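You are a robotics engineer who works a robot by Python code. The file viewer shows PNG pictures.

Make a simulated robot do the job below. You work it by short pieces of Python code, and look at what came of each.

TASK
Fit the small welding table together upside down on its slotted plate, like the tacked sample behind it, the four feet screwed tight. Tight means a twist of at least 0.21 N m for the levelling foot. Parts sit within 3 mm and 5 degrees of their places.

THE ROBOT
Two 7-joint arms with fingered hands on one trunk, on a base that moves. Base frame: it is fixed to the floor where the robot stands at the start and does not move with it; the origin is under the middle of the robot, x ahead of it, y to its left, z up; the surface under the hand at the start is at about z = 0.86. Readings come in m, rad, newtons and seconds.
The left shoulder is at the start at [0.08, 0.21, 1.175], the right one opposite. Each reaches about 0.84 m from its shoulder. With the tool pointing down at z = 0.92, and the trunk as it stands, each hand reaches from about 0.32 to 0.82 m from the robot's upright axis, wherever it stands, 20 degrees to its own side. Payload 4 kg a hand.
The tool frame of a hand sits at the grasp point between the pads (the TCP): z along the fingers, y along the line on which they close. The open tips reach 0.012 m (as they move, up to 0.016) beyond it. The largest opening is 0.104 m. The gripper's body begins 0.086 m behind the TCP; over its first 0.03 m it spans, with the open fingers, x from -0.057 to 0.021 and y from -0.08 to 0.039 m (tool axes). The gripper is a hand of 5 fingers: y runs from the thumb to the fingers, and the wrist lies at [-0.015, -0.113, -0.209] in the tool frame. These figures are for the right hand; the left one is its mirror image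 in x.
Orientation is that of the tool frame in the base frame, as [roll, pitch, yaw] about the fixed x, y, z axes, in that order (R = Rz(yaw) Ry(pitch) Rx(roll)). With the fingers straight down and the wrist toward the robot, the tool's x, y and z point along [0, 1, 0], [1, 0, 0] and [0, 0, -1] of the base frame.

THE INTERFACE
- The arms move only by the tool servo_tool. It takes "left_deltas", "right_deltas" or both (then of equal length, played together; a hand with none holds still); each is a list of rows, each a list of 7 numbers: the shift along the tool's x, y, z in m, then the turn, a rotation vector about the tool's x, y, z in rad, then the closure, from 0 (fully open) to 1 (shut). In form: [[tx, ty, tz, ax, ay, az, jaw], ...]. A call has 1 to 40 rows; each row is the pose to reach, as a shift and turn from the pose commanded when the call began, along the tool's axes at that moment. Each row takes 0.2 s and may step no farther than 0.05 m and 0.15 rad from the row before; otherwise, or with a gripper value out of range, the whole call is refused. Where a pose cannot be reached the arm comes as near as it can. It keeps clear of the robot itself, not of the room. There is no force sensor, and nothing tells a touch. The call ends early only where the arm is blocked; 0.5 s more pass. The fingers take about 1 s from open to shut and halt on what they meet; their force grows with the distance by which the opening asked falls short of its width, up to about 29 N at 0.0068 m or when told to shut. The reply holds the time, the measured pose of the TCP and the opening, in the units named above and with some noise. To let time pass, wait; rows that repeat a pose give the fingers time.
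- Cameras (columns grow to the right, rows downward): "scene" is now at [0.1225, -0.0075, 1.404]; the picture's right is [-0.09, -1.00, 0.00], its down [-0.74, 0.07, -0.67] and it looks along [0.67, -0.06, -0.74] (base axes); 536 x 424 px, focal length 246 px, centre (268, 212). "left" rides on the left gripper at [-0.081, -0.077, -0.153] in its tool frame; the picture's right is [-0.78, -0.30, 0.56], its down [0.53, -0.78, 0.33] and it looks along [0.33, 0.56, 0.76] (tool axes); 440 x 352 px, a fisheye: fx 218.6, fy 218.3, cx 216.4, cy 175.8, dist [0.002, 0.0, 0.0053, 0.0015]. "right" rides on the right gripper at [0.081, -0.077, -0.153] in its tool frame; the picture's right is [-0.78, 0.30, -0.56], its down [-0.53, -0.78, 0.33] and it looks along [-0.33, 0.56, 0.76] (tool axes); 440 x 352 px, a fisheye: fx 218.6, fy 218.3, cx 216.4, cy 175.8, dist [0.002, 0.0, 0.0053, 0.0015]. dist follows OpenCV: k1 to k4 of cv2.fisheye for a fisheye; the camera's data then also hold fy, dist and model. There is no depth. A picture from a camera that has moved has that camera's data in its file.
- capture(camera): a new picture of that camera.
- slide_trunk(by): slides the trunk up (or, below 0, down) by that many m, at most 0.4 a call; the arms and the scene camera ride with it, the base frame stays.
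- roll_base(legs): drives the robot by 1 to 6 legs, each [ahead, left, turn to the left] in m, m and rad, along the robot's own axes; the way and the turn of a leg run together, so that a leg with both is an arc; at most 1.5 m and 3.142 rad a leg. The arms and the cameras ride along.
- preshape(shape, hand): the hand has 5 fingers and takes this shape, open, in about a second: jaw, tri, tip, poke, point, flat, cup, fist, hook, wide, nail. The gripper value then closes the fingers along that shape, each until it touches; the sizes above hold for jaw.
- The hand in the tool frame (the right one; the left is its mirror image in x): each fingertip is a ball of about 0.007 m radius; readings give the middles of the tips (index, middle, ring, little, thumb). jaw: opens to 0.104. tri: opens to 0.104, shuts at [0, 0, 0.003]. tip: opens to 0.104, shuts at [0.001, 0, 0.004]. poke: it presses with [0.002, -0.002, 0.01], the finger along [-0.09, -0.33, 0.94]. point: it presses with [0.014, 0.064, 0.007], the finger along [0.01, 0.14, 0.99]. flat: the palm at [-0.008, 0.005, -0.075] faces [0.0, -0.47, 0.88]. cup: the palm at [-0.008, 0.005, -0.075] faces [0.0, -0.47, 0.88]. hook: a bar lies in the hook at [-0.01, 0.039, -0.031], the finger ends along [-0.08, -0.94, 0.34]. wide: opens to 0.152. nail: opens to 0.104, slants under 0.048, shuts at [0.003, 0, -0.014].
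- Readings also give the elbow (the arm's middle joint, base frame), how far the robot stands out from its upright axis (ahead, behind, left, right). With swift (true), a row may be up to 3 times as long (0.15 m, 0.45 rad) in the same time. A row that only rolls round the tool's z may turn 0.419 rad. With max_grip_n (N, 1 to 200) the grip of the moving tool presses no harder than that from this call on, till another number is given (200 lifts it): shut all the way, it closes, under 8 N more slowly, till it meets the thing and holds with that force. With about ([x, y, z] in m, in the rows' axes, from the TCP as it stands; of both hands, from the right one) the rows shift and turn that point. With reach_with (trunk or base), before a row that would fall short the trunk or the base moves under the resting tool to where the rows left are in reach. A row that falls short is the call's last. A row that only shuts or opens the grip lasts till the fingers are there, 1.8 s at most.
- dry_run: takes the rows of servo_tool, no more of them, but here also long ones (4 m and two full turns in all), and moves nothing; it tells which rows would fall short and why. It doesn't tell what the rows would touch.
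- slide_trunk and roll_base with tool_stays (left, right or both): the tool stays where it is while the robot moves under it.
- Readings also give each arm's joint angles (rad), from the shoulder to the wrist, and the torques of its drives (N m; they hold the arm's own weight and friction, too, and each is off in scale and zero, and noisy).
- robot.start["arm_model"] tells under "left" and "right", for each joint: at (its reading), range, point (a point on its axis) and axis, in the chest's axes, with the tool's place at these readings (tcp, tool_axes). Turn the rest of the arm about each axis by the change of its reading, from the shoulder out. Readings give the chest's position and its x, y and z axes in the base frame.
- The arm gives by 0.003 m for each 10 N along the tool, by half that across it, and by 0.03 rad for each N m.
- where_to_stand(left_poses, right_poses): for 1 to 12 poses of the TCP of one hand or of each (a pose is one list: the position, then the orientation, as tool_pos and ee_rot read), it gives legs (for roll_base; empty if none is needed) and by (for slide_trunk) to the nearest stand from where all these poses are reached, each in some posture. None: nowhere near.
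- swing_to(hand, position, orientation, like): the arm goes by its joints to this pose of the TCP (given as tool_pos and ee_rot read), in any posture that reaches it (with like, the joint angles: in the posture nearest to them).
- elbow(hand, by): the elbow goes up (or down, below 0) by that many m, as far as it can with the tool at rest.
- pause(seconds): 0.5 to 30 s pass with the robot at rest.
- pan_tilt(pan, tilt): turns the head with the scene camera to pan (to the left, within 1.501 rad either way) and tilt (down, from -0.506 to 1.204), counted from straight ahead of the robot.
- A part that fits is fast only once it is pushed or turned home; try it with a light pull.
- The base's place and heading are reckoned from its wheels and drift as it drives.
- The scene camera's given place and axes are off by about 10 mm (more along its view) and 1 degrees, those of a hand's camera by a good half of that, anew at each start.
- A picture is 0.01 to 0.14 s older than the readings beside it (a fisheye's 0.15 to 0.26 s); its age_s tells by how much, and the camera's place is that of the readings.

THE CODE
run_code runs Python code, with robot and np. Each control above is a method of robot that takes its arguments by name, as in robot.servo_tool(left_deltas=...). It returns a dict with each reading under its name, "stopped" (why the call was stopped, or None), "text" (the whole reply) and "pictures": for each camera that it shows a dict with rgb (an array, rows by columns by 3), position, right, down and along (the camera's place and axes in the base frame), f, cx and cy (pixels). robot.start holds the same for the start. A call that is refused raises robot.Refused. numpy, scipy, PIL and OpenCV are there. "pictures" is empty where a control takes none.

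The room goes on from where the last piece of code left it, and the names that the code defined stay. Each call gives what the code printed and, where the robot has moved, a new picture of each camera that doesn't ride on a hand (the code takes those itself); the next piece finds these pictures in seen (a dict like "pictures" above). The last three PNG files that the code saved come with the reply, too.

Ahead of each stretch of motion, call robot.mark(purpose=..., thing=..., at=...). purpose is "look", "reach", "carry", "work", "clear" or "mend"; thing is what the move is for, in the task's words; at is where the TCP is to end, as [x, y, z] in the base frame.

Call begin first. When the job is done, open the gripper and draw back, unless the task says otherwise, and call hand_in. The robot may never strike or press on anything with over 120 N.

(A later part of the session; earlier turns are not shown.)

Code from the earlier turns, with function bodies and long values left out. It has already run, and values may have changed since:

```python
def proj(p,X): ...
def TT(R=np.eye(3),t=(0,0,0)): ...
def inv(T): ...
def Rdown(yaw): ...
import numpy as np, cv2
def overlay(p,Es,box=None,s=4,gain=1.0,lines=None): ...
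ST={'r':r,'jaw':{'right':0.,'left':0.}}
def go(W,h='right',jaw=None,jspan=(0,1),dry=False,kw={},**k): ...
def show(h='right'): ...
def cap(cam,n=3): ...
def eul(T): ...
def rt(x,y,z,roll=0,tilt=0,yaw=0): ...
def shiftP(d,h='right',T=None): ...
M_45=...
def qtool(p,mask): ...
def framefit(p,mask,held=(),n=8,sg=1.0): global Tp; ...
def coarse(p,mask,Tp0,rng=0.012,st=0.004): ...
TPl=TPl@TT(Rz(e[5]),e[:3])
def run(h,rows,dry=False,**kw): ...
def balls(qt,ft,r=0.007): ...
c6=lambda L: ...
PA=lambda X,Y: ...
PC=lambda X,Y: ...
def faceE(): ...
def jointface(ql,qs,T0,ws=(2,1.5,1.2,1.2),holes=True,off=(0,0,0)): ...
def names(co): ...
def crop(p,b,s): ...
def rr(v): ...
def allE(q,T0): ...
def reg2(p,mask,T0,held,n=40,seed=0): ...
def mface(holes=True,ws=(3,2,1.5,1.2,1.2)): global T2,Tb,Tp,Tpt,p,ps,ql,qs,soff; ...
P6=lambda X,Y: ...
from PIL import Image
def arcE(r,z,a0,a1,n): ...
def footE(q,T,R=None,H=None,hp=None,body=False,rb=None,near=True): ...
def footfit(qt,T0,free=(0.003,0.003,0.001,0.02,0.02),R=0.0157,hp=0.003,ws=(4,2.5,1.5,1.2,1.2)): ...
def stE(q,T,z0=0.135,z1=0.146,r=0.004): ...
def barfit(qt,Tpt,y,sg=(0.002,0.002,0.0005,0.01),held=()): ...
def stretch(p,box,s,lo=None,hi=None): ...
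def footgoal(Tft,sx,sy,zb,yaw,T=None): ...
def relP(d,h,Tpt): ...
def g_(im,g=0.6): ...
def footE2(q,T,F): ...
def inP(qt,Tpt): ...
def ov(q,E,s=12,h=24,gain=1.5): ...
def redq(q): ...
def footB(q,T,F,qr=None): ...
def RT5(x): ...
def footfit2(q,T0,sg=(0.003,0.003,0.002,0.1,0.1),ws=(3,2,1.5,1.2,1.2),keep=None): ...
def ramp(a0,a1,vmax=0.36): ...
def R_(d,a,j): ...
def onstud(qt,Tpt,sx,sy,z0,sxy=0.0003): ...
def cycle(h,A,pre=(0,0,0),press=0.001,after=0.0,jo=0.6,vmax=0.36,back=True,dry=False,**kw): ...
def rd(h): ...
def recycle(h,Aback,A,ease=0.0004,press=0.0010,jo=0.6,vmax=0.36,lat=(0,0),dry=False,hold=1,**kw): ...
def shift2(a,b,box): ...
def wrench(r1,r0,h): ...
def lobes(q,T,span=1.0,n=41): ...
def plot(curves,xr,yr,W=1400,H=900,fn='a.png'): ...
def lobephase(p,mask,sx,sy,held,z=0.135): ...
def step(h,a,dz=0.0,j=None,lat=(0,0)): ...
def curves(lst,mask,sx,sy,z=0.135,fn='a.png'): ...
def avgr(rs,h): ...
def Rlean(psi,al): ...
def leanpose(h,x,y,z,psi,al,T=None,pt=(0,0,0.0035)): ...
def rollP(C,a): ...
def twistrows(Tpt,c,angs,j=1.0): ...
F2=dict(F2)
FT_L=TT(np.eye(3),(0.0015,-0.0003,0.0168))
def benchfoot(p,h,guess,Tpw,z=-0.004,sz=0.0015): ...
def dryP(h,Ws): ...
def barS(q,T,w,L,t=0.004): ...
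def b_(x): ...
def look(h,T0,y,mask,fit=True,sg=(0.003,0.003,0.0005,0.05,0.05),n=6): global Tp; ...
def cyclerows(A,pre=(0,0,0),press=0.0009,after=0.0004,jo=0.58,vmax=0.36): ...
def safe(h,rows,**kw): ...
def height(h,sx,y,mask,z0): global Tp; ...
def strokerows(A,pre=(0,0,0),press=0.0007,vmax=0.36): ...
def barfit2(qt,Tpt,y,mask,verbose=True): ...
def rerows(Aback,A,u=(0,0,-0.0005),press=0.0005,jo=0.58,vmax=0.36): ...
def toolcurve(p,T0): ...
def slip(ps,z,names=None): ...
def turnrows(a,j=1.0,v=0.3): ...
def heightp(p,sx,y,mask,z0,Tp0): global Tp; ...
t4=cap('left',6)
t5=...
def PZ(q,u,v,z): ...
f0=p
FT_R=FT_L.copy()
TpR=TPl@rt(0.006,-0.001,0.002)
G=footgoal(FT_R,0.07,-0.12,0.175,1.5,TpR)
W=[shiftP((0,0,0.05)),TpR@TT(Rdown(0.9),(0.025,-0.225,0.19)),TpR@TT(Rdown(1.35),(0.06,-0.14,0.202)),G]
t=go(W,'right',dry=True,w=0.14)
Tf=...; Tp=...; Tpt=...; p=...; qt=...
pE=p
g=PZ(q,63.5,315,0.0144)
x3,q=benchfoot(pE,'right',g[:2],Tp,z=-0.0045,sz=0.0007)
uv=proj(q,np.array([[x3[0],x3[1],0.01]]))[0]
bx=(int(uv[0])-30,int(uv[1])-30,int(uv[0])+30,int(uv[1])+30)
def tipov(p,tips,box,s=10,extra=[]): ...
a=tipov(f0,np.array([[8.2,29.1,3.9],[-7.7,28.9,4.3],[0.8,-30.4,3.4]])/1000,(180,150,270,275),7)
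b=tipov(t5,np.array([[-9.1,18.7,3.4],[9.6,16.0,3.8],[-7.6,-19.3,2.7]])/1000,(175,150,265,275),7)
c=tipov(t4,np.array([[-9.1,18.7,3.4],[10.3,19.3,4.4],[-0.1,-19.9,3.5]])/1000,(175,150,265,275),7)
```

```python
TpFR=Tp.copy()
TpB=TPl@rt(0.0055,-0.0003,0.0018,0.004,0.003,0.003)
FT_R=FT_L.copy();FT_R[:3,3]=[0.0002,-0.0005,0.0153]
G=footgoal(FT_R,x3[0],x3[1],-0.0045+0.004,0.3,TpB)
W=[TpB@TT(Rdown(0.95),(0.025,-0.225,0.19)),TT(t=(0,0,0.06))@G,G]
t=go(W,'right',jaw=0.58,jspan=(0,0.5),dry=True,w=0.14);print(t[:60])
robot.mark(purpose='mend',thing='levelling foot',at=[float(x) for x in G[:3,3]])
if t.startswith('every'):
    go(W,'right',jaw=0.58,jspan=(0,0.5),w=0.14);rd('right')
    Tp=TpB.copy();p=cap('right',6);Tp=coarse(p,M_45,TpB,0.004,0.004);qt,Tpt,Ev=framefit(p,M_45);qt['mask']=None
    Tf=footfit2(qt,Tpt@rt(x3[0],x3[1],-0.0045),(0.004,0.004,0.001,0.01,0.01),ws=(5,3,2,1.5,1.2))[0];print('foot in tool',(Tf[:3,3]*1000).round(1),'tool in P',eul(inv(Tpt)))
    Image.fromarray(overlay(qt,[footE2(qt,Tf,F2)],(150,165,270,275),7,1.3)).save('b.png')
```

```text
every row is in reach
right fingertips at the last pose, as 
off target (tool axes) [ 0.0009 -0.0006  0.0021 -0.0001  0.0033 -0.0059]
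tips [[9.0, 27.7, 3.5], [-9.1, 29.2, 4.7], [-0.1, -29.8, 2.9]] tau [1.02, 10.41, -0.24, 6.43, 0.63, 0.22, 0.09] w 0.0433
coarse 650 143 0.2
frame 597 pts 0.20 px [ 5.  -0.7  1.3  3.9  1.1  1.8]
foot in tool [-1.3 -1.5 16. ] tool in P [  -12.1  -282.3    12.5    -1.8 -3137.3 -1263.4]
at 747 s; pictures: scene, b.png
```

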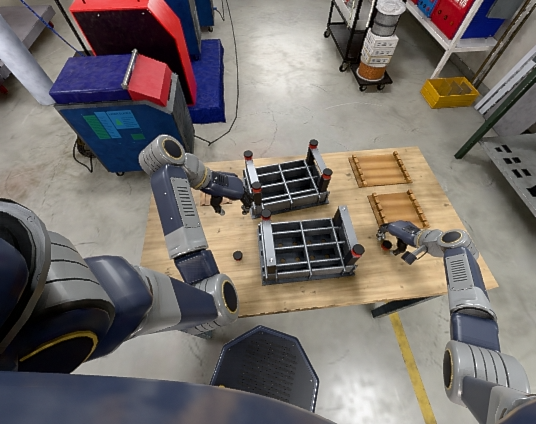

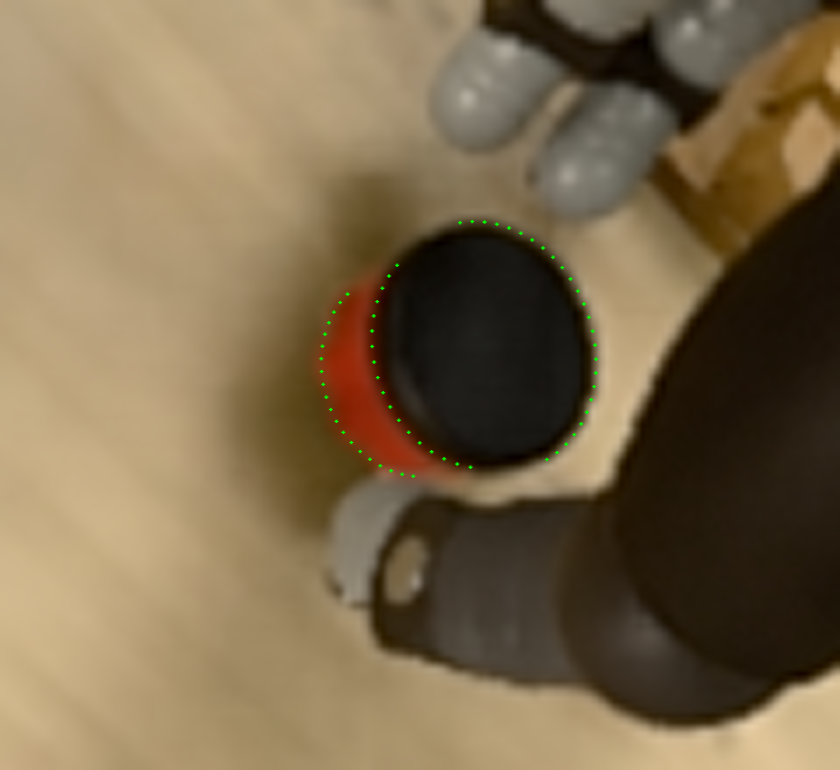

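```python
u=(-0.0015,-0.001,0.0013)
run('right',[R_(u,0,0.6),R_(u,0,0.62),R_(u,0,1.0),R_(u,0,1.0)],max_grip_n=7)
rd('right')
p=cap('right',4);qt,Tpt,Ev=framefit(p,M_45);qt['mask']=None;gA=p
Tf=footfit2(qt,Tf,(0.003,0.003,0.001,0.05,0.05))[0];print('foot in tool',(Tf[:3,3]*1000).round(1),Tf[:3,2].round(3),'tool in P',eul(inv(Tpt))[:3])
Image.fromarray(overlay(qt,[footE2(qt,Tf,F2),balls(qt,np.array(ST['r']['right_fingertips'])[[0,1,4]])],(150,165,270,275),7,1.3)).save('b.png')
```

```text
tips [[8.9, 16.3, 4.6], [-9.1, 20.8, 3.7], [0.5, -23.2, 2.9]] tau [0.75, 10.35, 0.19, 6.27, 0.66, 0.23, 0.0] w 0.0268
frame 578 pts 0.20 px [4.8 0.4 2.6 4.4 2.  2.7]
foot in tool [-0.1 -2.2 15.6] [ 0.009 -0.048 -0.999] tool in P [ -12.6 -284.1   11. ]
at 749 s; pictures: scene, b.png
```

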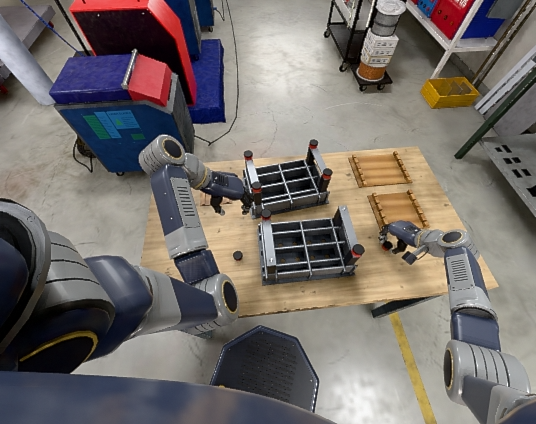

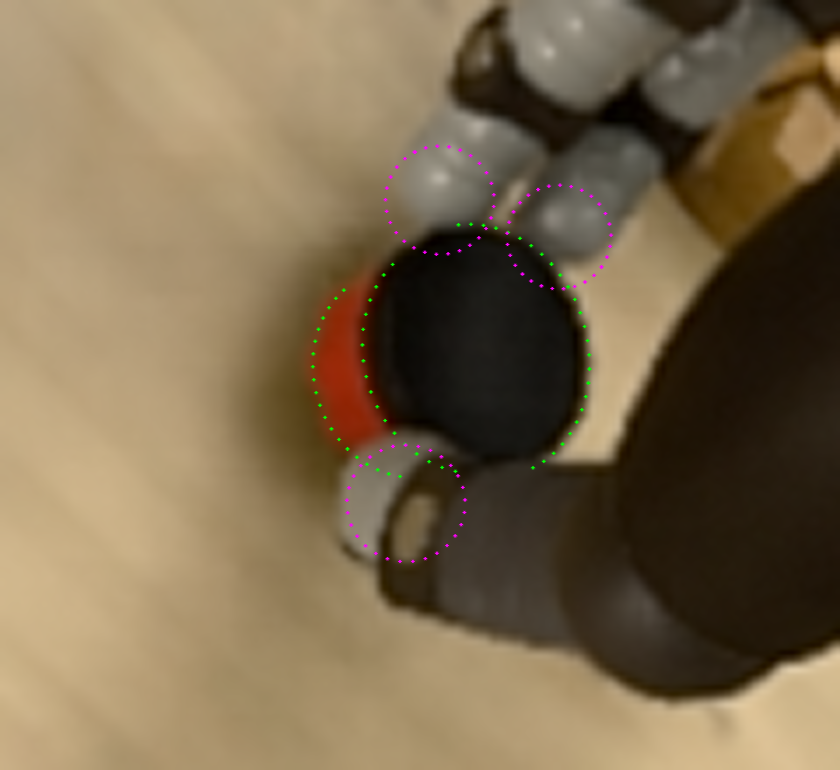

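```python
robot.mark(purpose='carry',thing='levelling foot',at=[float(x) for x in footgoal(FT_R,0.07,-0.12,0.14,1.5,TpFR)[:3,3]])
run('right',[R_((0,0,-d),0,1.0) for d in (0.0005,0.002,0.005,0.008,0.009)],max_grip_n=9)
rd('right')
p=cap('right',4);qt,Tpt,Ev=framefit(p,M_45);qt['mask']=None;gB=p
Tf=footfit2(qt,Tf,(0.003,0.003,0.002,0.1,0.1))[0];print('foot in tool',(Tf[:3,3]*1000).round(1),Tf[:3,2].round(3),'tool in P',eul(inv(Tpt))[:3])
Image.fromarray(np.hstack([g_(crop(gA,(150,165,270,275),7),0.7),g_(overlay(qt,[footE2(qt,Tf,F2)],(150,165,270,275),7,1.0),0.7)])).save('b.png')
```

```text
tips [[8.9, 16.3, 4.6], [-8.3, 19.9, 3.5], [0.1, -21.2, 2.5]] tau [0.23, 10.51, -0.11, 6.43, 0.75, 0.28, 0.06] w 0.0259
frame 611 pts 0.19 px [ 3.8 -0.4  1.7  3.   3.8  4.7]
foot in tool [-0.1 -1.5 14.4] [ 0.012 -0.038 -0.999] tool in P [ -12.3 -285.3   20. ]
at 751 s; pictures: scene, b.png
```

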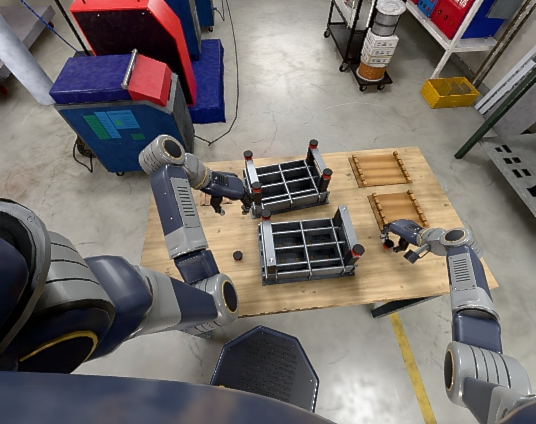

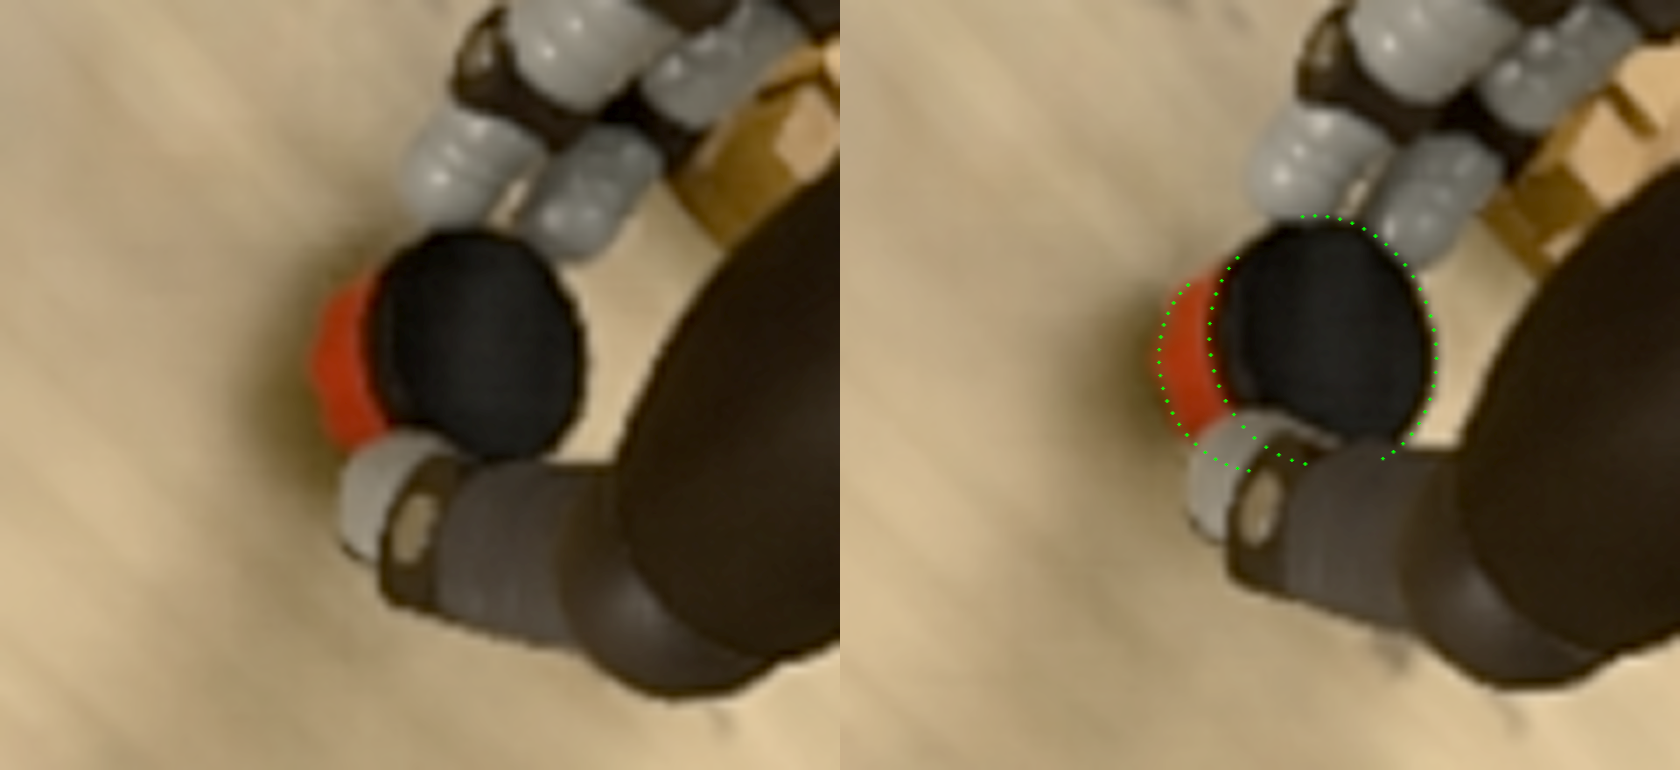

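```python
run('right',[R_((0,0,-d),0,1.0) for d in (0.004,0.012,0.022,0.03,0.033)])
rd('right')
p=cap('right',4);qt=qtool(p,None);qt['mask']=None;gC=p
Tf0=Tf.copy();Tf=footfit2(qt,Tf,(0.003,0.003,0.002,0.1,0.1))[0];print('foot in tool',(Tf[:3,3]*1000).round(1),Tf[:3,2].round(3))
okk=np.linalg.norm(Tf[:3,3]-Tf0[:3,3])<0.0012 and np.linalg.norm(Tf[:3,2]-Tf0[:3,2])<0.04 and ST['r']['right_gripper_width']>0.023
print(okk)
if okk:
    FT_R=Tf.copy()
    G=footgoal(FT_R,0.07,-0.12,0.172,1.5,TpFR)
    W=[shiftP((0,0,0.03)),TpFR@TT(Rdown(0.85),(0.025,-0.225,0.185)),TpFR@TT(Rdown(1.35),(0.06,-0.14,0.196)),G]
    t=go(W,'right',dry=True,w=0.12,v=0.03);print(t[:30])
    if t.startswith('every'):
        go(W,'right',w=0.12,v=0.03);rd('right')
        p=cap('right',6);Tp=coarse(p,M_45,TpFR,0.004,0.004)
        p,qt,Tpt,TB,Tf=look('right',Tf,-0.12,M_45,sg=(0.003,0.003,0.002,0.1,0.1))
else:
    Image.fromarray(np.hstack([g_(crop(gB,(150,165,270,275),7),0.7),g_(overlay(qt,[footE2(qt,Tf,F2)],(150,165,270,275),7,1.0),0.7)])).save('b.png')
```

```text
tips [[8.8, 16.8, 4.2], [-8.0, 20.3, 3.0], [0.1, -21.2, 2.5]] tau [0.58, 10.04, 0.0, 6.56, 0.69, 0.27, 0.07] w 0.0255
foot in tool [-1.  -1.1 14.8] [ 0.042 -0.06  -0.997]
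True
every row is in reach
right fi
tips [[9.4, 16.5, 3.8], [-8.6, 19.6, 4.4], [0.6, -20.7, 2.7]] tau [0.93, 14.02, 0.08, 5.18, 0.97, -0.25, 0.03] w 0.0239
coarse 1952 445 0.29
frame 1772 pts 0.28 px [-1.2 -2.   0.1 -5.6  4.1  2. ]
bar [-1.7  0.6 -0.5 -9.2] [0.3 0.2 0.4 2.3] holes [[68.3, -120.1, 133.6], [-71.7, -118.8, 133.6]]
foot in tool [-1.1 -0.5 15.8] [ 0.028 -0.06  -0.998] in P [  69.8 -119.   169.7] axis [-0.033 -0.066  0.997] tool in P [  68.7 -118.6  185.5] [ 0.    -0.009  1.   ]
at 756 s; pictures: scene, b.png
```

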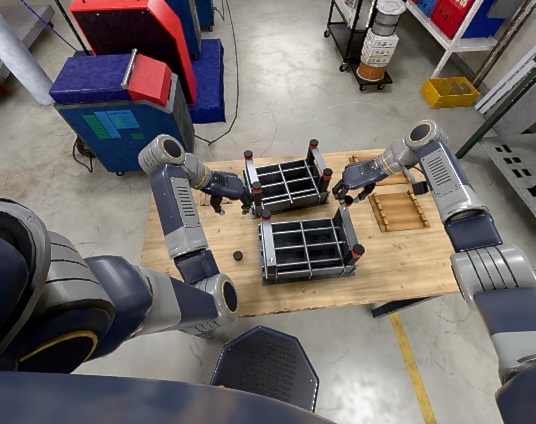

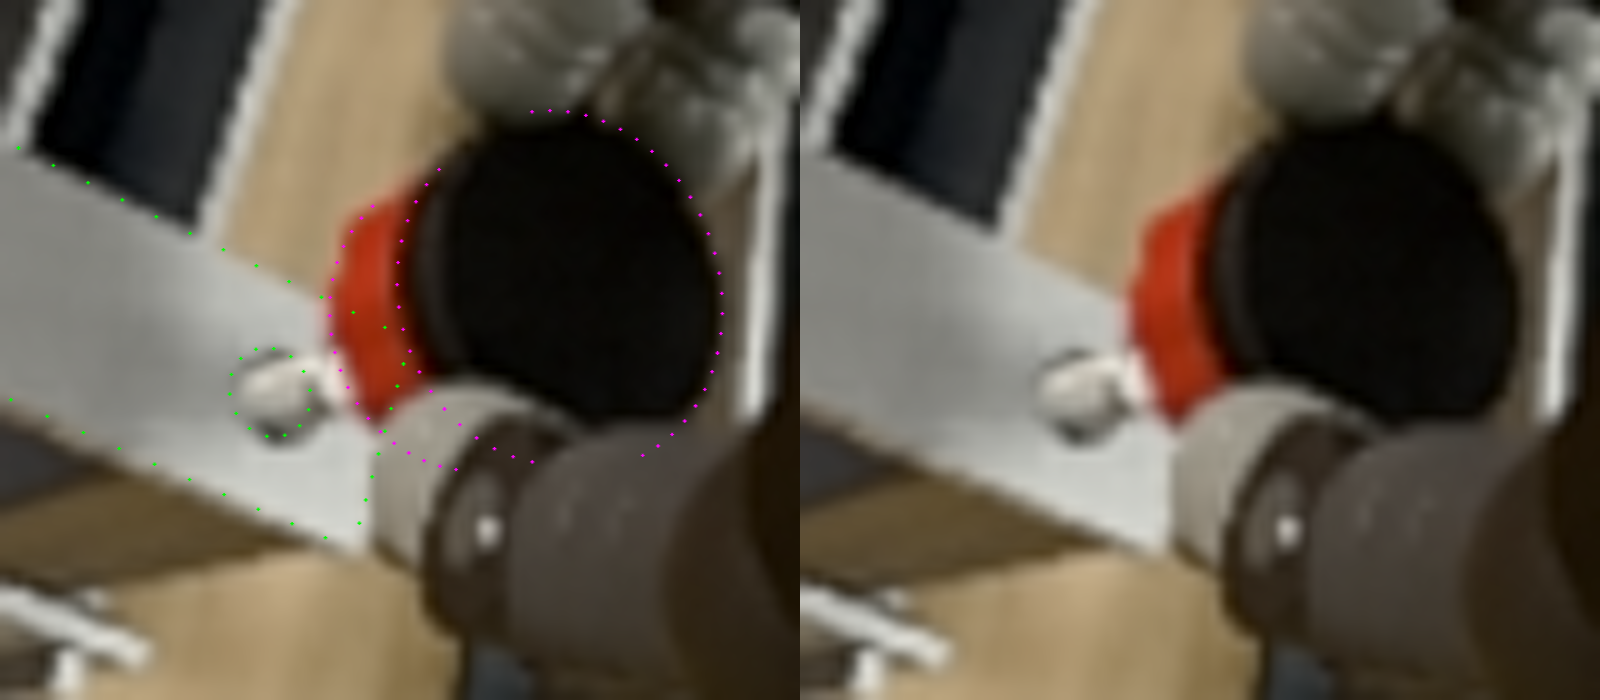

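```python
pH=p;TptH=Tpt.copy();Tsv=Tp.copy()
qE,TptE,_=framefit(pE,M_45);q=inP(qE,TptE)
print('stud top',(PZ(q,163+(252+.5)/10-.5,185+(366+.5)/10-.5,0.146)*1000).round(1),'hole',(PZ(q,163+(199+.5)/10-.5,185+(383+.5)/10-.5,0.134)*1000).round(1))
Tp=Tsv.copy();q=inP(qt,TptH)
print('hole now',(PZ(q,163+(276+.5)/10-.5,185+(397+.5)/10-.5,0.134)*1000).round(1))
Image.fromarray(np.hstack([crop(pE,(172,210,202,235),24),crop(pH,(177,210,207,235),24)])).save('a.png')
```

```text
frame 1796 pts 0.25 px [-1.  -1.2  0.7 -4.4  4.7  3.2]
stud top [  69.9 -120.5  146. ] hole [  69.5 -120.4  134. ]
hole now [  69.  -120.5  134. ]
at 756 s; pictures: a.png
```

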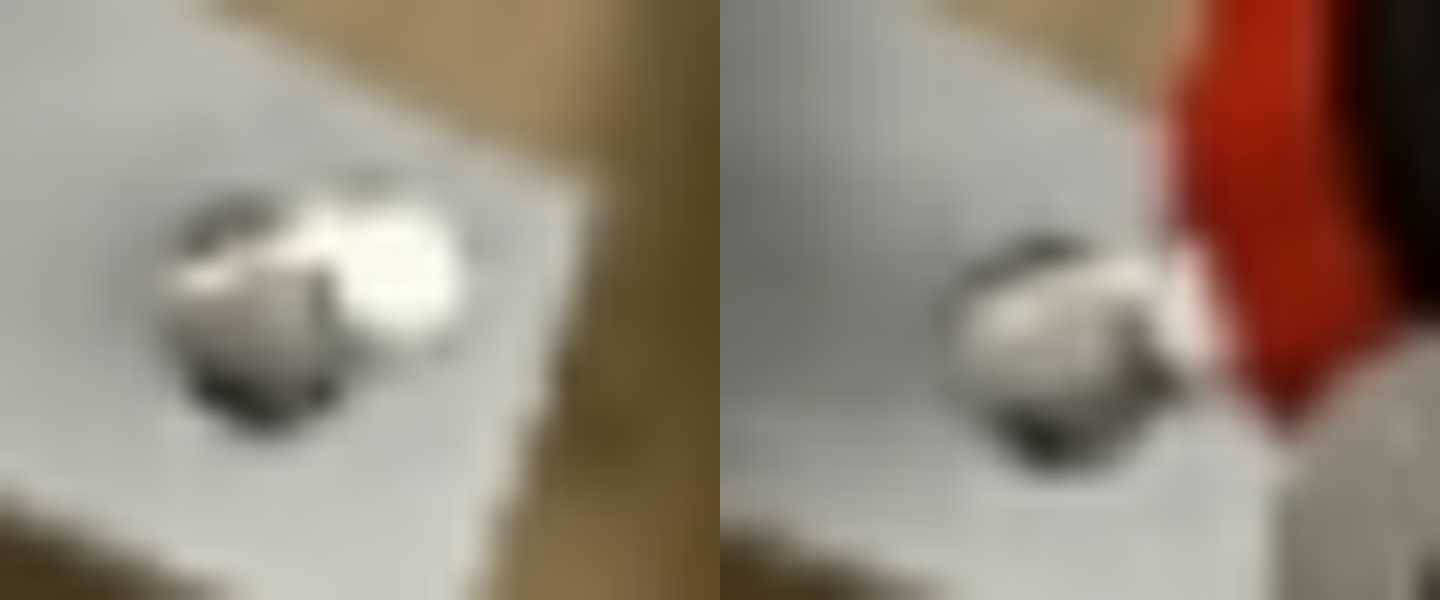

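```python
d=relP((-0.0004,-0.001,-0.0207),'right',TptH)
run('right',[R_(d*s,0,1.0) for s in (0.15,0.5,0.85,0.98,1.0)]);rd('right')
p,qt,Tpt,TB,Tf=look('right',Tf,-0.12,M_45,sg=(0.003,0.003,0.002,0.1,0.1));pI=p
```

```text
tips [[9.4, 16.5, 3.8], [-8.6, 19.6, 4.4], [0.6, -20.7, 2.7]] tau [0.84, 13.95, 0.44, 5.51, 0.91, -0.22, 0.02] w 0.0242
frame 1774 pts 0.27 px [-1.4 -1.8  1.3 -5.2  6.   2.6]
bar [-0.8 -0.1  0.4 -8.5] [0.3 0.1 0.3 1.9] holes [[69.2, -120.7, 134.5], [-70.8, -119.5, 134.5]]
foot in tool [-0.5 -0.5 15.6] [-0.011 -0.057 -0.998] in P [  68.9 -120.7  149.8] axis [ 0.006 -0.067  0.998] tool in P [  68.4 -120.3  165.3] [-0.001 -0.01   1.   ]
at 757 s; pictures: scene, b.png
```

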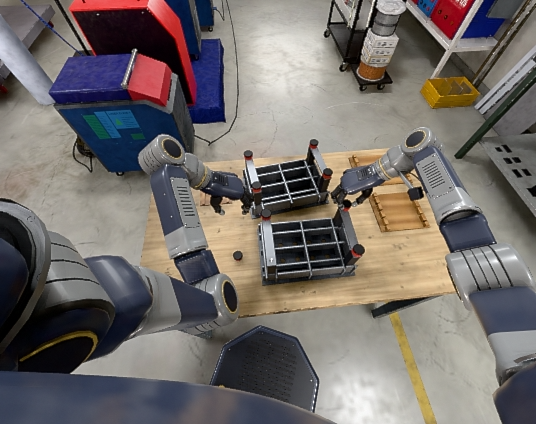

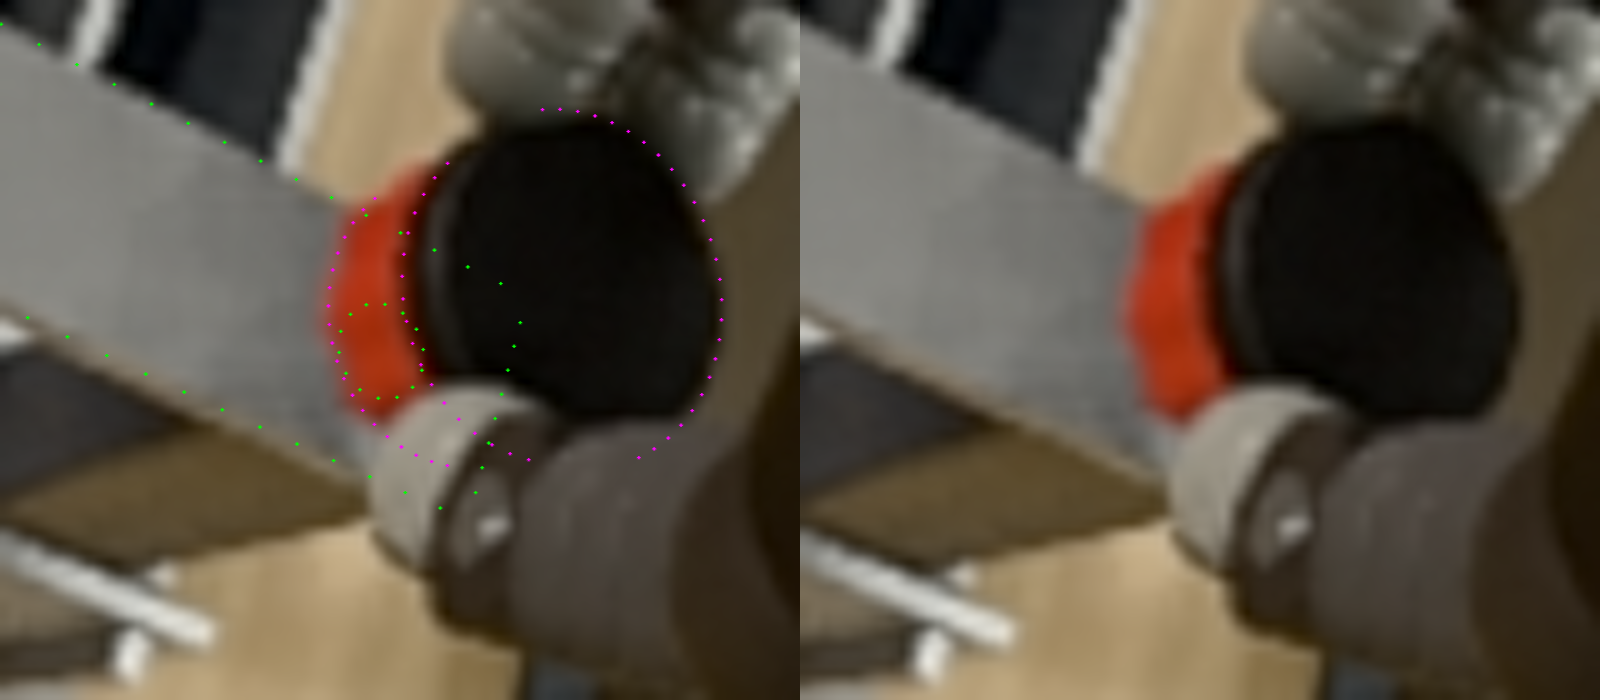

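```python
robot.mark(purpose='work',thing='levelling foot',at=[float(x) for x in footgoal(FT_R,0.07,-0.12,0.139,1.5)[:3,3]])
d0=relP((0.0004,0.0003,0),'right',Tpt);dz=relP((0,0,-0.001),'right',Tpt)
rows=[R_(d0+dz*z,a,1.0) for z,a in ((1,0.0),(3,0.06),(5.5,0.18),(7.8,0.33),(9.5,0.48),(10.2,0.58),(10.3,0.6))]
safe('right',rows,about=[-0.0005,-0.0007,0.0]);rd('right')
p,qt,Tpt,TB,Tf=look('right',Tf,-0.12,M_45,sg=(0.003,0.003,0.002,0.1,0.1));pJ=p
```

```text
tips [[9.4, 16.5, 3.8], [-8.6, 19.6, 4.4], [0.6, -20.7, 2.7]] tau [0.63, 11.92, 0.98, 4.92, 0.35, 0.3, 0.01] w 0.0238
frame 1894 pts 0.26 px [  2.4   2.5   1.7  -0.    4.9 -17.7]
bar [ -1.2  -1.    0.1 -12.2] [0.4 0.1 0.3 1.3] holes [[68.8, -121.8, 134.2], [-71.2, -120.1, 134.2]]
foot in tool [-0.6 -0.6 15.4] [ 0.003 -0.06  -0.998] in P [  69.3 -122.1  140. ] axis [-0.045 -0.049  0.998] tool in P [  69.1 -121.3  155.4] [-0.006 -0.003  1.   ]
at 759 s; pictures: scene, b.png
```

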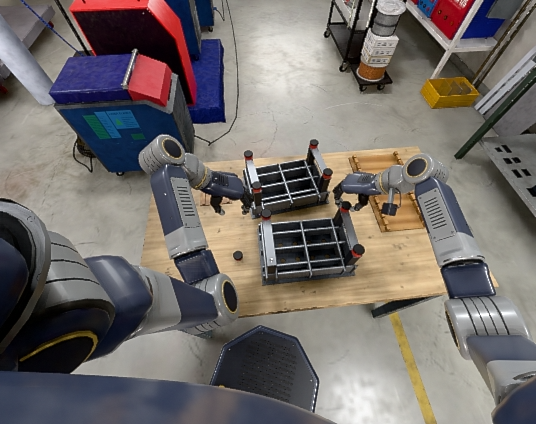

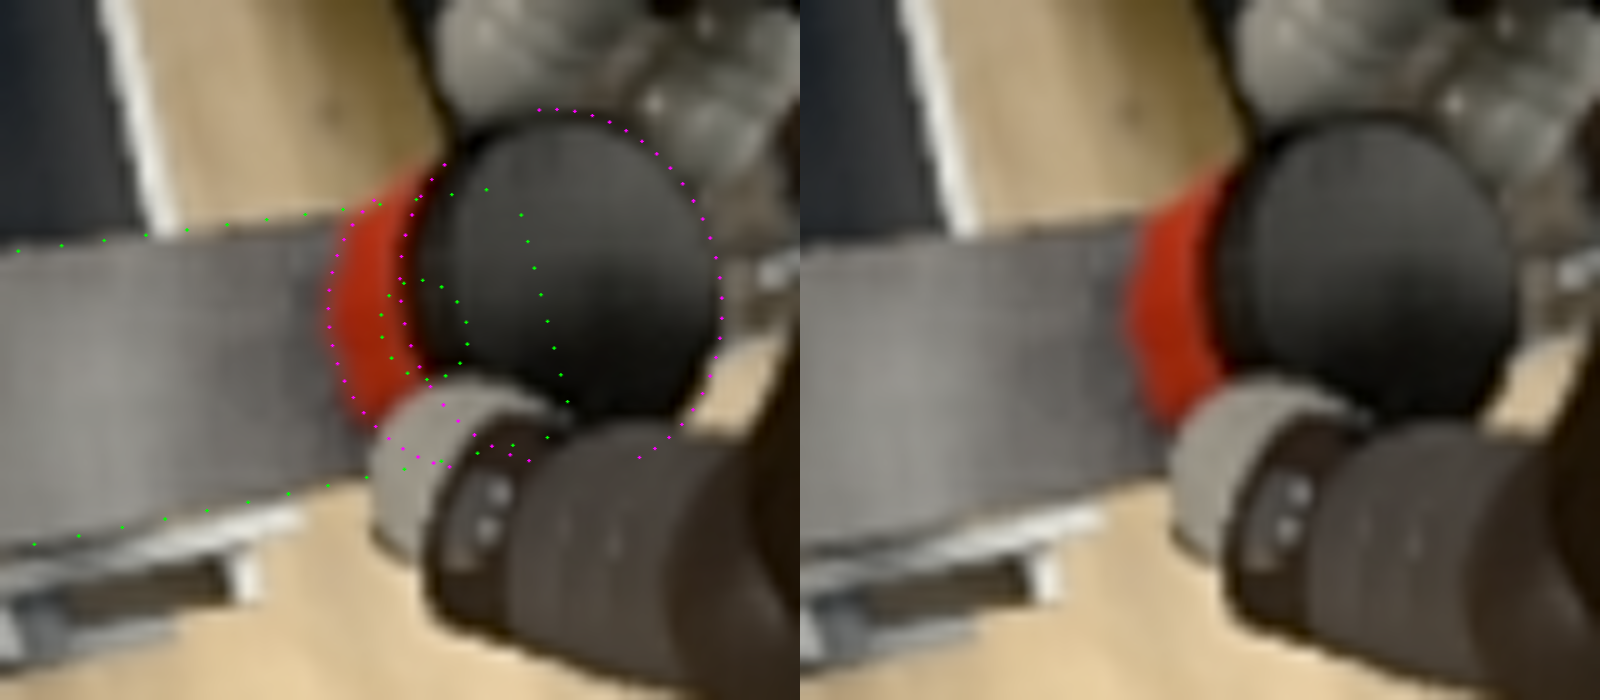

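```python
d0=relP((0.0002,0.0009,0),'right',Tpt);dz=relP((0,0,-0.001),'right',Tpt)
rows=[R_(d0*s+dz*z,a,1.0) for s,z,a in ((0.5,1,0.08),(1,2.2,0.28),(1,2.9,0.55),(1,3.1,0.85),(1,3.2,1.12),(1,3.2,1.32),(1,3.2,1.4),(1,3.2,1.4))]
safe('right',rows,about=[-0.0005,-0.0007,0.0]);rd('right')
p,qt,Tpt,TB,Tf=look('right',Tf,-0.12,M_45,sg=(0.003,0.003,0.002,0.1,0.1));pK=p
```

```text
tips [[9.4, 16.5, 3.8], [-8.6, 19.6, 4.4], [0.6, -20.7, 2.7]] tau [1.07, 7.1, 0.07, 4.53, -0.67, -0.3, -0.02] w 0.0245
frame 1084 pts 0.28 px [  8.4   4.2   2.6   6.8  -0.6 -26.6]
bar [ -1.1  -0.4   0.2 -11.6] [0.2 0.2 0.4 3.4] holes [[68.9, -121.2, 134.3], [-71.1, -119.6, 134.3]]
foot in tool [-0.4 -0.7 15. ] [-0.015 -0.038 -0.999] in P [  67.2 -121.3  139.8] axis [-0.049  0.013  0.999] tool in P [  67.9 -121.2  154.9] [-0.008  0.01   1.   ]
at 760 s; pictures: scene, b.png
```

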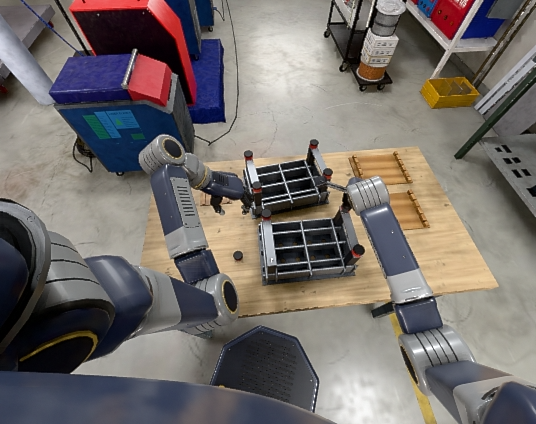

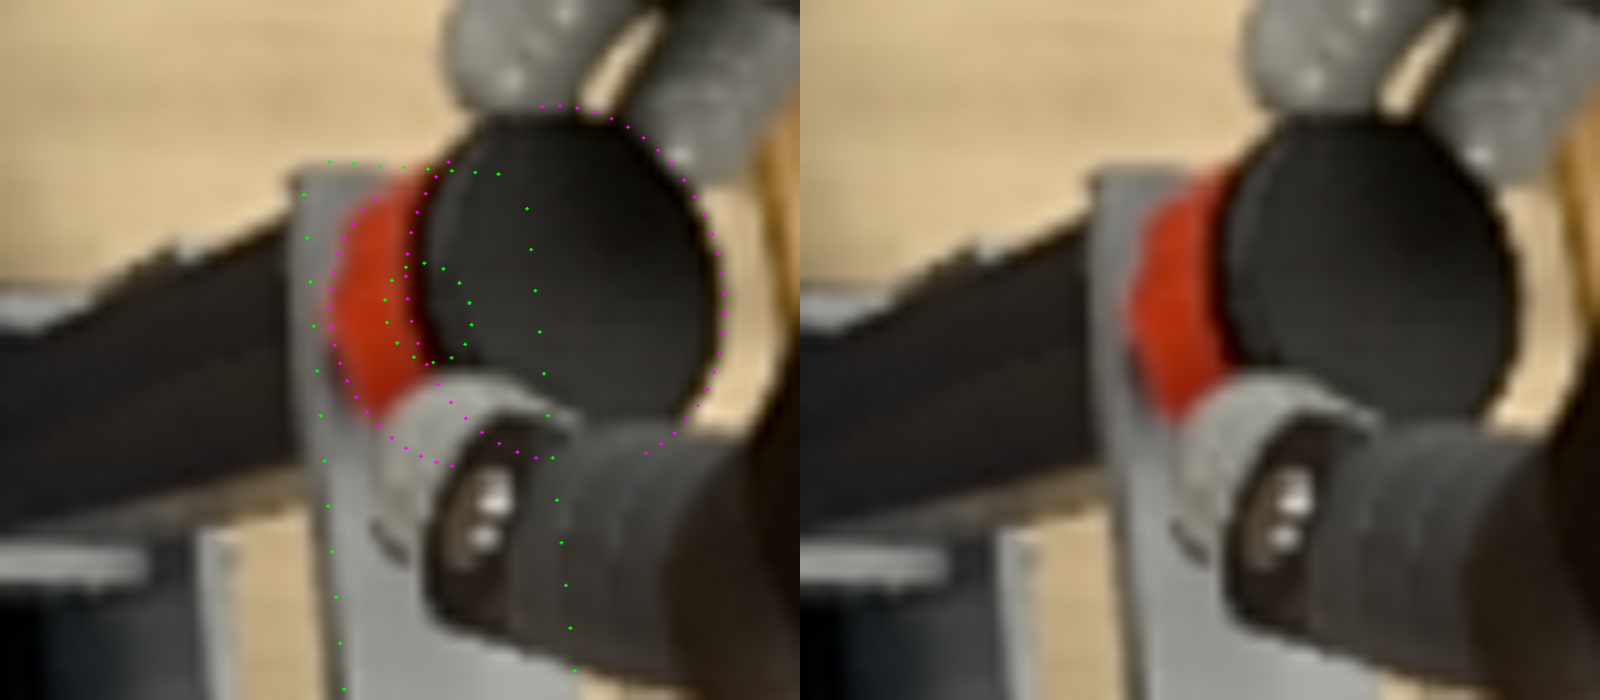

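```python
d0=relP((0.0018,0.0006,0),'right',Tpt);dz=relP((0,0,-0.001),'right',Tpt)
rows=[R_(d0*s+dz*z,a,1.0) for s,z,a in ((0.5,0,0.1),(1,0.1,0.35),(1,0.2,0.68),(1,0.3,1.0),(1,0.3,1.3),(1,0.4,1.47),(1,0.4,1.5),(1,0.4,1.5))]
safe('right',rows,about=[-0.0005,-0.0007,0.0]);rd('right');show('right')
p,qt,Tpt,TB,Tf=look('right',Tf,-0.12,M_45,sg=(0.003,0.003,0.002,0.1,0.1));pL=p
slip([pI,pK,pL],0.0153)
```

```text
tips [[8.6, 16.2, 4.0], [-8.6, 19.6, 4.4], [0.6, -20.7, 2.7]] tau [0.56, 10.53, -0.84, 4.71, 0.11, -0.85, -0.03] w 0.0244
right P: [  73.5 -123.1  155.8] rpy [   0.46   -0.15 -114.55] open 24.4 q [-0.34  0.91 -0.4   0.6  -0.22 -1.83  2.14] tau [ 0.6 10.5 -0.8  4.7  0.1 -0.8 -0. ] elbow [-0.19 -0.07  0.38] t 762.4
frame 860 pts 0.28 px [ 8.5 -2.7  2.5 11.4 -9.1 -4.5]
bar [-2.4  2.   0.1  3.7] [0.3 0.5 0.4 7.2] holes [[67.6, -117.7, 134.2], [-72.4, -118.2, 134.2]]
foot in tool [-0.1 -1.  14.3] [-0.021 -0.037 -0.999] in P [  67.6 -118.3  139.6] axis [-0.002  0.058  0.998] tool in P [  67.4 -119.   153.9] [0.001 0.016 1.   ]
foot in tool [-0.4 -0.9 15.3]
foot in tool [-0.6 -0.7 15.2]
foot in tool [-0.6 -0.6 15.2]
at 762 s; pictures: scene, a.png, b.png
```

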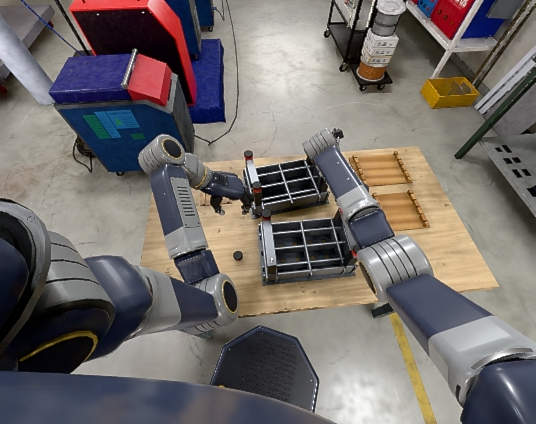

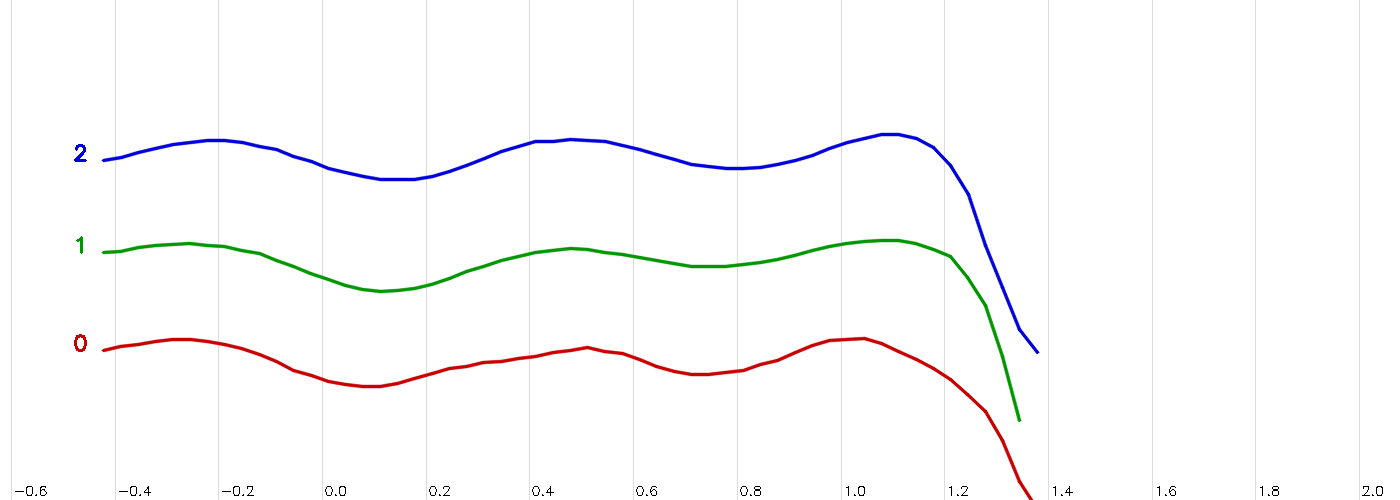

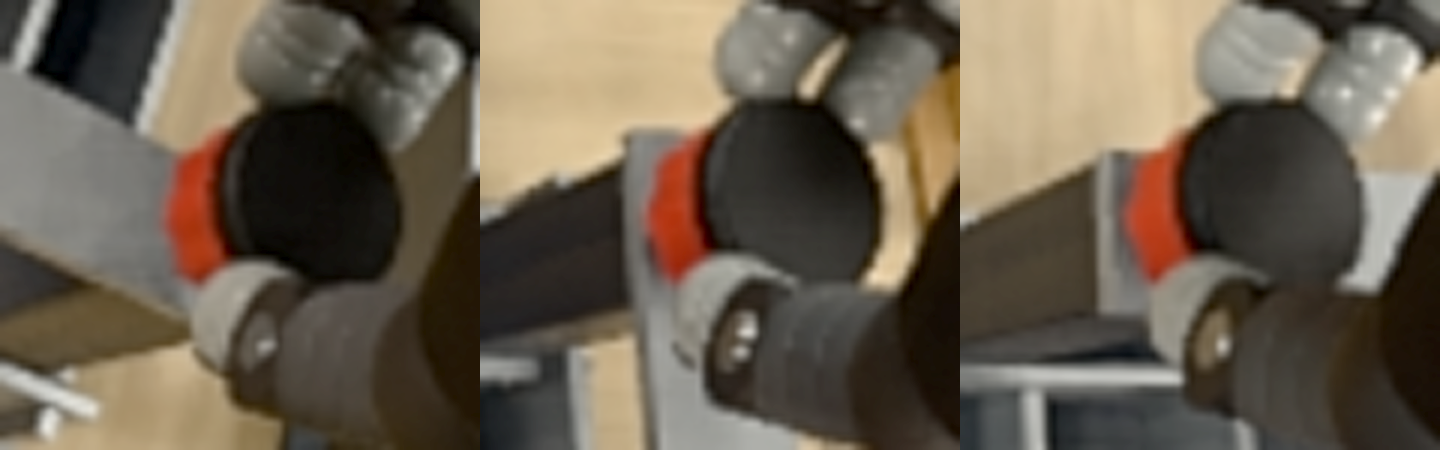

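```python
YW=[-2.0,-0.5,0.9,1.5];OX=[4.0,2.9,0.5,0.7];OY=[0.8,2.0,1.5,0.3];OZ=[0,0,0,0]
SS={'right':np.array([-2.0,2.4+0.3,1.8-0.7,151.4])}   # commanded yaw, x, y offsets (mm), z (mm)
def off(y): return np.array([np.interp(y,YW,OX),np.interp(y,YW,OY),np.interp(y,YW,OZ)])
def srows(h,seq):
    """seq: (yaw,z,jaw) -> rows; keeps the tool on the stud's axis"""
    S0=SS[h];R=Rdown(S0[0]);rows=[]
    for y,z,j in seq:
        o=off(y);d=np.array([o[0]-S0[1],o[1]-S0[2],z+o[2]-S0[3]])/1000
        rows.append(R_(R.T@d,S0[0]-y,j))
    return rows,np.array([y,o[0],o[1],z+o[2]])
def srun(h,seq,**kw):
    rows,S=srows(h,seq);safe(h,rows,**kw);SS[h]=S
    if ST['r']['stopped']: print('STOPPED',ST['r']['stopped'])
def back(y0,y1,z,jo=0.58): return [(y0+0.1,z,jo)]+[(y,z,jo) for y in ramp(y0+0.1,y1-0.02,0.40)]+[(y1,z,jo)]
def fwd(y0,y1,z0_,z1_,v=0.36):
    ys=[y0-0.08]+ramp(y0-0.08,y1+0.02,v)+[y1]
    return [(y,z0_-0.5+(z1_-z0_+0.5)*(y0-y)/(y0-y1),1.0) for y in ys]
srun('right',[(-2.0,153.5,1.0),(-2.0,154.0,0.58)]+back(-2.0,1.5,156.5))
rd('right')
p,qt,Tpt,TB,Tf=look('right',TT(np.diag([1,-1,-1.]),(0,0,0.017)),-0.12,M_45,sg=(0.003,0.003,0.002,0.1,0.1));pM=p
```

```text
tips [[8.7, 28.8, 3.5], [-9.3, 29.3, 4.4], [0.4, -30.1, 2.6]] tau [0.65, 14.66, 0.75, 4.68, 0.9, -0.35, 0.07] w 0.0428
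frame 1840 pts 0.27 px [-1.8 -2.9  1.1 -1.6  0.4 10.7]
bar [-0.3  1.5  0.4  2.2] [0.3 0.2 0.3 1.8] holes [[69.7, -118.4, 134.5], [-70.3, -118.7, 134.5]]
foot in tool [-0.1  0.2 16. ] [ 0.007 -0.04  -0.999] in P [  69.5 -120.2  140.3] axis [-0.008 -0.04   0.999] tool in P [  69.5 -120.4  156.4] [ 0.002 -0.001  1.   ]
at 766 s; pictures: scene, b.png
```

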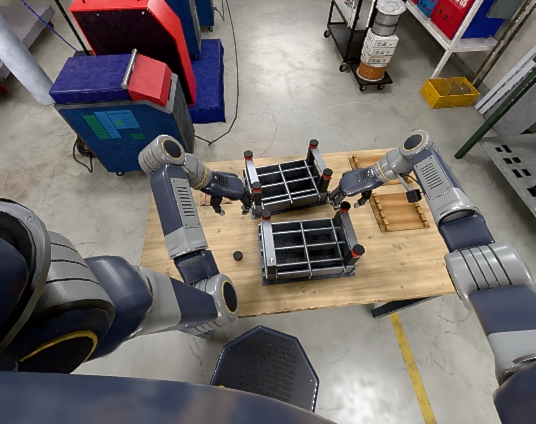

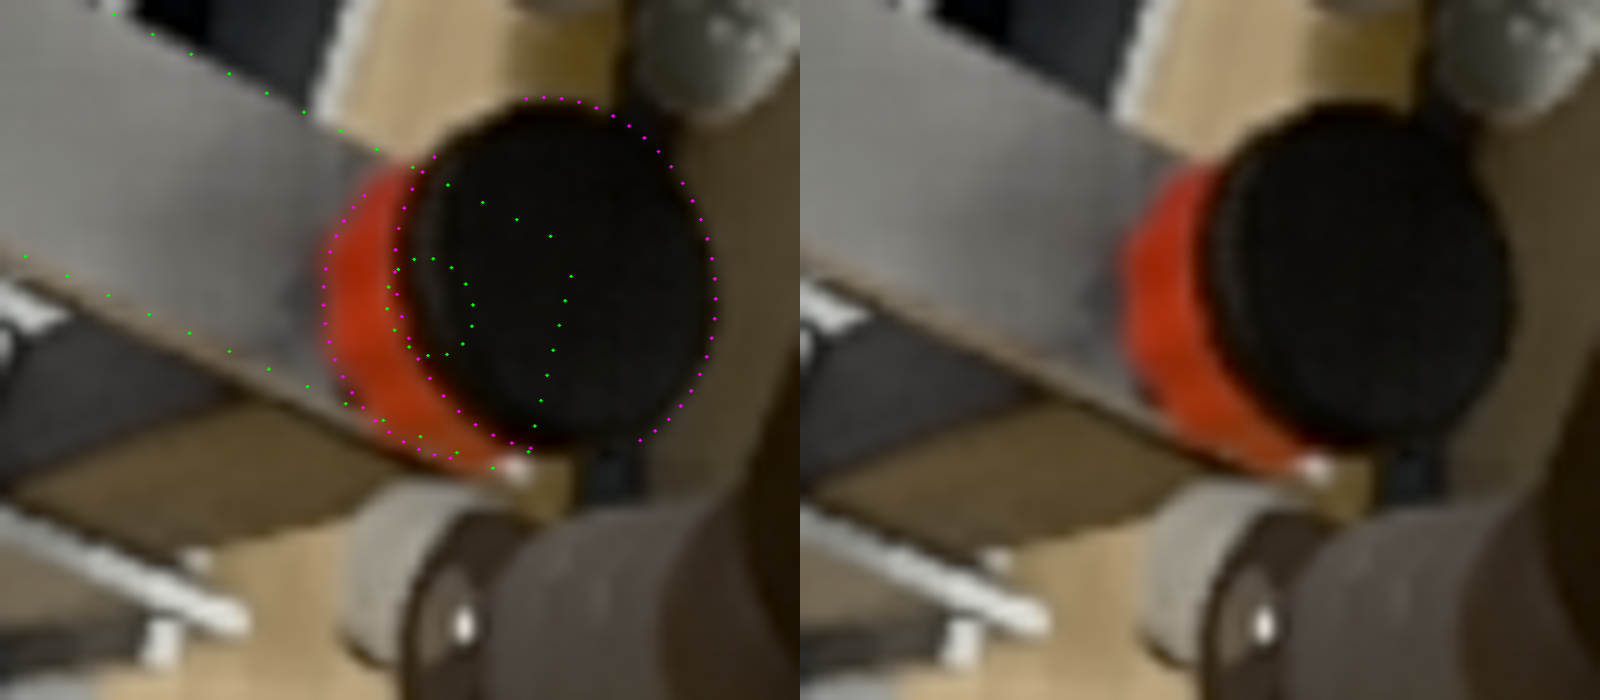

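```python
height('right',0.07,-0.12,M_45,0.14)
srun('right',[(1.5,157.0,0.62),(1.5,157.0,1.0)]+fwd(1.5,-2.0,156.3,154.6));rd('right')
pN=cap('right',4)
srun('right',[(-2.0,155.3,0.58)]+back(-2.0,1.5,156.5));rd('right')
pO,Tpt,x=height('right',0.07,-0.12,M_45,0.139)
Image.fromarray(np.hstack([g_(crop(p,(163,180,248,255),6),0.7) for p in (pM,pN,pO)])).save('a.png')
```

```text
frame 1851 pts 0.28 px [-1.8 -3.1  1.4 -4.1  3.9 11.7]
bar [-0.7  1.1  0.2  2.5] [0.3 0.2 0.3 1.7] holes [[69.3, -118.7, 134.3], [-70.7, -119.0, 134.3]]
on stud [  69.82 -119.62  137.49] [0.21 0.2  0.45]
GAP 3.85 tool in P [  68.8 -120.7  156.1] foot in tool [-0.9  1.  18.6]
tips [[8.5, 16.8, 3.9], [-7.2, 19.4, 4.5], [-0.3, -19.6, 3.2]] tau [0.14, 12.79, -0.64, 4.45, -0.35, -0.72, 0.0] w 0.025
tips [[8.9, 26.9, 4.4], [-7.8, 29.1, 4.5], [0.2, -30.3, 2.5]] tau [0.59, 14.42, 0.86, 4.87, 0.92, -0.43, 0.04] w 0.043
frame 1775 pts 0.26 px [-0.5 -3.   1.7 -3.   4.2  7.5]
bar [-1.2  1.   0.2  5. ] [0.2 0.1 0.3 1.9] holes [[68.8, -118.6, 134.3], [-71.2, -119.3, 134.3]]
on stud [  68.68 -118.62  133.28] [0.24 0.22 0.52]
GAP -0.31 tool in P [  69.  -120.3  156.3] foot in tool [ 0.6  1.6 23.1]
at 775 s; pictures: scene, b.png, a.png
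```

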